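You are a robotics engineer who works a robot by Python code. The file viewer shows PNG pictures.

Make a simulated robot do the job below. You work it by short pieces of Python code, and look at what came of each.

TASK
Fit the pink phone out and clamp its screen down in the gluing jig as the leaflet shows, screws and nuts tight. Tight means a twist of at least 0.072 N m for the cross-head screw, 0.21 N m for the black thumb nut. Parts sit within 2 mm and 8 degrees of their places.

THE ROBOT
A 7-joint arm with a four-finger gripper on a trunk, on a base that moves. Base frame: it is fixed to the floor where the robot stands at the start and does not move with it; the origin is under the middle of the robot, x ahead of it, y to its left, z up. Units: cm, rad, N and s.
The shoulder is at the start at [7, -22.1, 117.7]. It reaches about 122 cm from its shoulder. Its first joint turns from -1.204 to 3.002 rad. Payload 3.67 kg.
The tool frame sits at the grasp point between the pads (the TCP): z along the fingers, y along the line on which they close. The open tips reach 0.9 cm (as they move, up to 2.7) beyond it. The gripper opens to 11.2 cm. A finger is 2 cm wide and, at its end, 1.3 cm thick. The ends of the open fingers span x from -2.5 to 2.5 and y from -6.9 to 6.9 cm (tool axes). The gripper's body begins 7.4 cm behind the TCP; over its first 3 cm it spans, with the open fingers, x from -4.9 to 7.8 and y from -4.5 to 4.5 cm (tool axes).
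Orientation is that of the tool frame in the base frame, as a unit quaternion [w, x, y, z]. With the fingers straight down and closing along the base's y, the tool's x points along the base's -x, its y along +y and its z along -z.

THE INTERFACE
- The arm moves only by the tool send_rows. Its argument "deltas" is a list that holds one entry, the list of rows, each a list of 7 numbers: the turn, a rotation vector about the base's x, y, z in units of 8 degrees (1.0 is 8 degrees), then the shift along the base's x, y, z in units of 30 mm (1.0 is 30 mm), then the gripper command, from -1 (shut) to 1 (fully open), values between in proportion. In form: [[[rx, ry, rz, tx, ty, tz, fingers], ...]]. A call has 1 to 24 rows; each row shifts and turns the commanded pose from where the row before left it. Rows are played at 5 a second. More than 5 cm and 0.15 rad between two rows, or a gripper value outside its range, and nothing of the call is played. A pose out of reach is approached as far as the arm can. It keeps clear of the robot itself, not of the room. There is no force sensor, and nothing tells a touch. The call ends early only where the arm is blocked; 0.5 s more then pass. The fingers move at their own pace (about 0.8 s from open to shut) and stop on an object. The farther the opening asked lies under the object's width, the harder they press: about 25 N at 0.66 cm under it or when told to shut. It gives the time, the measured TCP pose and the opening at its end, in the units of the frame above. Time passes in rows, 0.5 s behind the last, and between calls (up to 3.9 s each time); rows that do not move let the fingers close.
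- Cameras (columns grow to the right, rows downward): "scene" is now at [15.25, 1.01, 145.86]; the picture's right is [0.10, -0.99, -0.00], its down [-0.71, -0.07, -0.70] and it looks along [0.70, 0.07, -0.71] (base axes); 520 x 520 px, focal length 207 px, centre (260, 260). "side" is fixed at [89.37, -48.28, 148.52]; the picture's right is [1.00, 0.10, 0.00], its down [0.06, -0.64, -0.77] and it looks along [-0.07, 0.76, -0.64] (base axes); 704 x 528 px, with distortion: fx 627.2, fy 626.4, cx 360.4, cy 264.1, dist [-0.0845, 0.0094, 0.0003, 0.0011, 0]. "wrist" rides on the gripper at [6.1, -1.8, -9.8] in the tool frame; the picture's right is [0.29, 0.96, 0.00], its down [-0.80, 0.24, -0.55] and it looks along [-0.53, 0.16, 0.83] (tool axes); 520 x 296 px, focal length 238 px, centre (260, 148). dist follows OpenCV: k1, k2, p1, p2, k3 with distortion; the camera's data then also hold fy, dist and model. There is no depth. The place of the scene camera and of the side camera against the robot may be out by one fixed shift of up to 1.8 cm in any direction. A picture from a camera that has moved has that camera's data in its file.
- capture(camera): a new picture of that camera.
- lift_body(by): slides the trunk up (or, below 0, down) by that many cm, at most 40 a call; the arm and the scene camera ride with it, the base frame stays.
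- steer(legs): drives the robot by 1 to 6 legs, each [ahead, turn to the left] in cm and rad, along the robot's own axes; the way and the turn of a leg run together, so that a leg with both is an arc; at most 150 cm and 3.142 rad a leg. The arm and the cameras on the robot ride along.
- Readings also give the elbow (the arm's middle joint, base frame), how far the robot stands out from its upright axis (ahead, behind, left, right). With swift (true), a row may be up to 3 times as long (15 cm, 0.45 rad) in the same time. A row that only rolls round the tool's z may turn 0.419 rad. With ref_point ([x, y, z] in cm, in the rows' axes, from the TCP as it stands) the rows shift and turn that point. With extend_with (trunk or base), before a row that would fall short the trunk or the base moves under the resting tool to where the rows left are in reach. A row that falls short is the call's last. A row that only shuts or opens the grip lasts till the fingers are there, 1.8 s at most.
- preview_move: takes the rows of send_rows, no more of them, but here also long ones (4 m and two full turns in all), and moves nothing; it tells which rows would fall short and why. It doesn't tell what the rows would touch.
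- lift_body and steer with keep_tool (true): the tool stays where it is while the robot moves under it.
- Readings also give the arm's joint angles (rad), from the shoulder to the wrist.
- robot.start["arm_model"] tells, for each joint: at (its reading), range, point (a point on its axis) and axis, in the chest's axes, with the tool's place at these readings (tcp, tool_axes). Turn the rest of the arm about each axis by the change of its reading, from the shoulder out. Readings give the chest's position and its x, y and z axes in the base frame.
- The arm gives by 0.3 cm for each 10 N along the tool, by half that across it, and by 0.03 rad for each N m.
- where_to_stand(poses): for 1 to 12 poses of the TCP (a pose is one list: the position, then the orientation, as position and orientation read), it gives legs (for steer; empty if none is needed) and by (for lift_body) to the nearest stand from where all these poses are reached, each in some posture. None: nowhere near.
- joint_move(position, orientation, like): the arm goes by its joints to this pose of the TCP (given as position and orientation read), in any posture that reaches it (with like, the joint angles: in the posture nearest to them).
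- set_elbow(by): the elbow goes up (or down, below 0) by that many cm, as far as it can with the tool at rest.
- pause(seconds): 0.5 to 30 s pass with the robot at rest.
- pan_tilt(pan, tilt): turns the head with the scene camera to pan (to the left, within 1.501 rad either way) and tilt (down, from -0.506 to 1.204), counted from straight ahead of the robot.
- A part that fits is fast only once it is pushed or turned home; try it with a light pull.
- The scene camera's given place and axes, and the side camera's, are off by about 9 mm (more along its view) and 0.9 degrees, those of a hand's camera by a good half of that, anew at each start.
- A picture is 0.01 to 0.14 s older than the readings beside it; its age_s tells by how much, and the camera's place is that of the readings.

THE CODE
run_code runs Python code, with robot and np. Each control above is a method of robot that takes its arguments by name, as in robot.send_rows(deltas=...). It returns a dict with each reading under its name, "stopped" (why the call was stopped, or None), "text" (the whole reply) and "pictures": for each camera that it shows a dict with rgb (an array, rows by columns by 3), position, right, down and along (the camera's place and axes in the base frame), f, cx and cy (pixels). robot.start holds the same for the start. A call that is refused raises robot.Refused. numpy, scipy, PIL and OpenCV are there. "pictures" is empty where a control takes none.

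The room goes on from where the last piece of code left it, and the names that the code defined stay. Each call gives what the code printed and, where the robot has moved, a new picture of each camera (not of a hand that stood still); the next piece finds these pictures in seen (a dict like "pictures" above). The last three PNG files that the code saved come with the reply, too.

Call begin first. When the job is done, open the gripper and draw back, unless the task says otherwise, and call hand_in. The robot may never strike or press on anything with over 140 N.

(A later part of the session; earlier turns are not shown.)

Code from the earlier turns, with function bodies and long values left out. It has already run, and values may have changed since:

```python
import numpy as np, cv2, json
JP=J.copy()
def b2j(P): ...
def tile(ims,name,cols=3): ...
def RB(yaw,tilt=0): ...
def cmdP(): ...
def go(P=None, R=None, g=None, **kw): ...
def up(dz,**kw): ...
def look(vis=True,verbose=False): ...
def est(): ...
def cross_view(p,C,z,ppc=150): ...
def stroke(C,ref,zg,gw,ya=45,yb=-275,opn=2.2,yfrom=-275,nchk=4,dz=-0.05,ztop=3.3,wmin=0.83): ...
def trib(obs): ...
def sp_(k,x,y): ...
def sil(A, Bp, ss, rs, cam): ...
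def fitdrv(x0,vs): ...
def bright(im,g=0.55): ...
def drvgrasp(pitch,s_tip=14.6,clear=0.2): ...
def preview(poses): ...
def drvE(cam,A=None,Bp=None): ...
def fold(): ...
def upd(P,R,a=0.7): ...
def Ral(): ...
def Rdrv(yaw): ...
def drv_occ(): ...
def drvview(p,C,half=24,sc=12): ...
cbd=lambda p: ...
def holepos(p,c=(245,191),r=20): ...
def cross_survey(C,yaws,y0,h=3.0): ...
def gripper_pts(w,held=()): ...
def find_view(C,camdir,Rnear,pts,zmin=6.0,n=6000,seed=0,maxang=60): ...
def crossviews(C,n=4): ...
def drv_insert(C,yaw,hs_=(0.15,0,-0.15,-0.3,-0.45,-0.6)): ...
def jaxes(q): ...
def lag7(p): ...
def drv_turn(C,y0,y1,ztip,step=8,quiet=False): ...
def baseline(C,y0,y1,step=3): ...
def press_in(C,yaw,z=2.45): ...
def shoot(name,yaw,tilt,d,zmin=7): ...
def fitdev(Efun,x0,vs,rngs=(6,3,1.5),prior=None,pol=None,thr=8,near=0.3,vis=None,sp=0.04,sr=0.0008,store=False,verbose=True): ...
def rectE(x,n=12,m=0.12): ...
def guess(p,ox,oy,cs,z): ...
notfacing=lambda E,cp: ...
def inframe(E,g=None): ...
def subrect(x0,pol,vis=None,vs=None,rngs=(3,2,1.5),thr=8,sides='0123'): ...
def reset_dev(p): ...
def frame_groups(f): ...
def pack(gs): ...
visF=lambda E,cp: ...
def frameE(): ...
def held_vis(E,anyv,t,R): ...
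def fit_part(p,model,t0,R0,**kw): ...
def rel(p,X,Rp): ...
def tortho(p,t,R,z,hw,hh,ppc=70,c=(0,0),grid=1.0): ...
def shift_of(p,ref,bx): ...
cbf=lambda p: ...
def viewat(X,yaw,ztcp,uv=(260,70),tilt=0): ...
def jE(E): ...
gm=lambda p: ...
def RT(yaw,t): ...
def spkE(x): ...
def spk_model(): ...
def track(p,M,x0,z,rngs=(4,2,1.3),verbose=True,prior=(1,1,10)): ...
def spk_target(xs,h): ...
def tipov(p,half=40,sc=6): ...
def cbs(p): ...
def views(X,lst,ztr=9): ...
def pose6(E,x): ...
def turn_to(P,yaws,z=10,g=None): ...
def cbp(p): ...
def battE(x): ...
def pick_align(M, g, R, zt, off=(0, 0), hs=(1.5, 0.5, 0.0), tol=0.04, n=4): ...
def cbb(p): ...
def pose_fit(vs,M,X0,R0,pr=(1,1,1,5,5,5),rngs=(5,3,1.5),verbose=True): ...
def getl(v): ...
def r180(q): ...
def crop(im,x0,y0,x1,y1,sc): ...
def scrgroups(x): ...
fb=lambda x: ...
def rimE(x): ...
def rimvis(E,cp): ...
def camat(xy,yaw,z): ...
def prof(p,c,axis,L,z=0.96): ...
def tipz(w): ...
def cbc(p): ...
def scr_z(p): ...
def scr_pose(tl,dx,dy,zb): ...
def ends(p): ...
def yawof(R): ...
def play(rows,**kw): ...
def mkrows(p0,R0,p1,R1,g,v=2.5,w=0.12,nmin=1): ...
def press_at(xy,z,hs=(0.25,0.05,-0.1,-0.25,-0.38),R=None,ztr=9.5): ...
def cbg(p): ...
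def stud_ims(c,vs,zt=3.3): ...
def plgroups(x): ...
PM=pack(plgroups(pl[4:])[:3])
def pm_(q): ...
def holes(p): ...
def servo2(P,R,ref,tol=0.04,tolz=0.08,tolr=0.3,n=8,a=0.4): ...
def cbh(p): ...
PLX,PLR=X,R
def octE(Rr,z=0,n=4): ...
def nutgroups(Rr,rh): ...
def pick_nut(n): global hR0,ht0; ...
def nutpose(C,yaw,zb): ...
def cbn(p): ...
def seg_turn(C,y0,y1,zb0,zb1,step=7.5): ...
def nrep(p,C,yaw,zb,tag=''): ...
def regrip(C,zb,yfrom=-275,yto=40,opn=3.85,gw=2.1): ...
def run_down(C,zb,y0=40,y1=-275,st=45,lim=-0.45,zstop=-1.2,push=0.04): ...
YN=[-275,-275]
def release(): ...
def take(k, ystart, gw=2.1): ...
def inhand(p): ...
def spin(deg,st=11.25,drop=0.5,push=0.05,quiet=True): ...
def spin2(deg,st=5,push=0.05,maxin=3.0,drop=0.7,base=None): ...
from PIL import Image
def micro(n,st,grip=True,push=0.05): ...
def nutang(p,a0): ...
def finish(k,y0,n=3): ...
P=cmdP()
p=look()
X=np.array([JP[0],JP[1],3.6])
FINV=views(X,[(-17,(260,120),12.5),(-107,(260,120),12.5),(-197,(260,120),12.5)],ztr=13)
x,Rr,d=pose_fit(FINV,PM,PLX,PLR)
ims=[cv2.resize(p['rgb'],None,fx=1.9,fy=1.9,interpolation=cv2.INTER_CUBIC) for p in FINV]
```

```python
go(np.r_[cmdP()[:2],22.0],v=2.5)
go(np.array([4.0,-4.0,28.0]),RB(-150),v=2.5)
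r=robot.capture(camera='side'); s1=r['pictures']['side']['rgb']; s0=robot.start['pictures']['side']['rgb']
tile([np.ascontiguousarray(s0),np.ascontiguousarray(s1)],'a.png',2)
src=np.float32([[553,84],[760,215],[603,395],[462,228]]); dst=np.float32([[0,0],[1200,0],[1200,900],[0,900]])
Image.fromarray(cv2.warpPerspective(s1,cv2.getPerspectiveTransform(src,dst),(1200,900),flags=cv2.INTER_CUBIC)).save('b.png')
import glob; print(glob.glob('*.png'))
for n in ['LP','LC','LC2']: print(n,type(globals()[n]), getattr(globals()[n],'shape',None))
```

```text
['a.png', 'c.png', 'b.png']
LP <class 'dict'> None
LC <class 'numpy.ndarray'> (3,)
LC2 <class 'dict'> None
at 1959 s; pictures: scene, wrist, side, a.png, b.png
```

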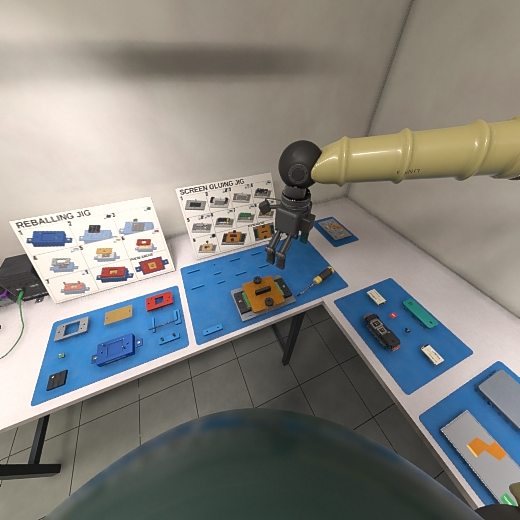

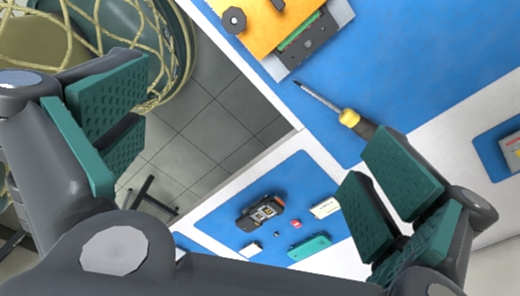

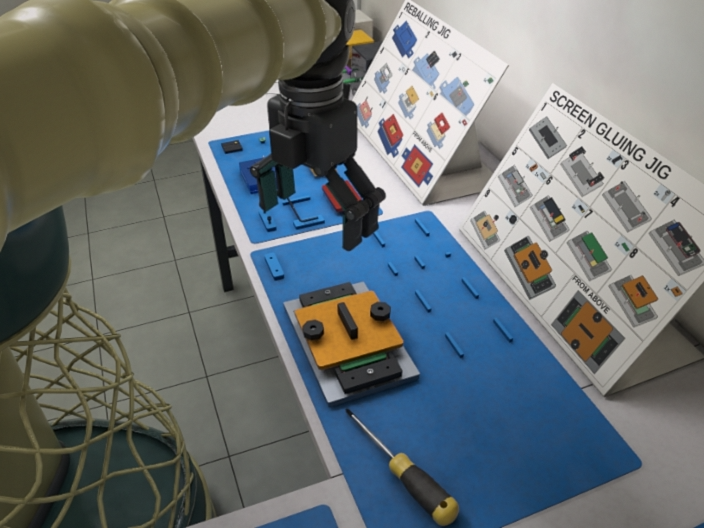

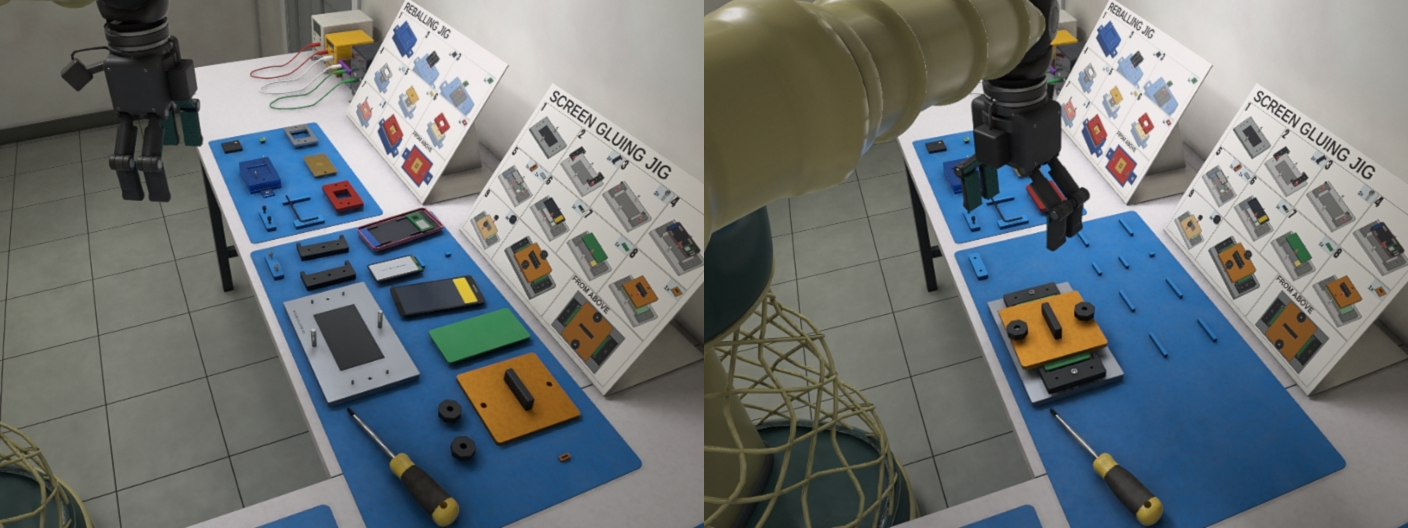

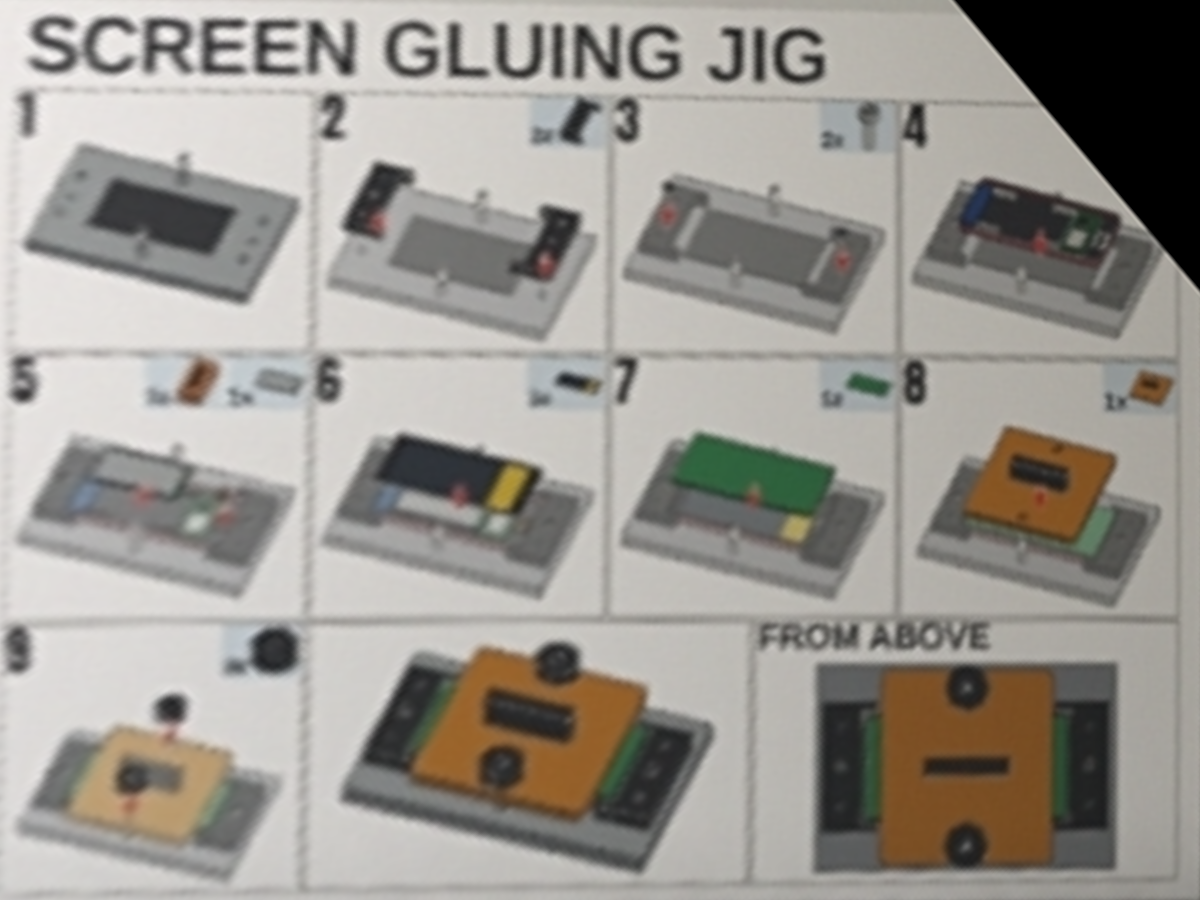

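Request:
hand_in()

```text
Handed in.
```

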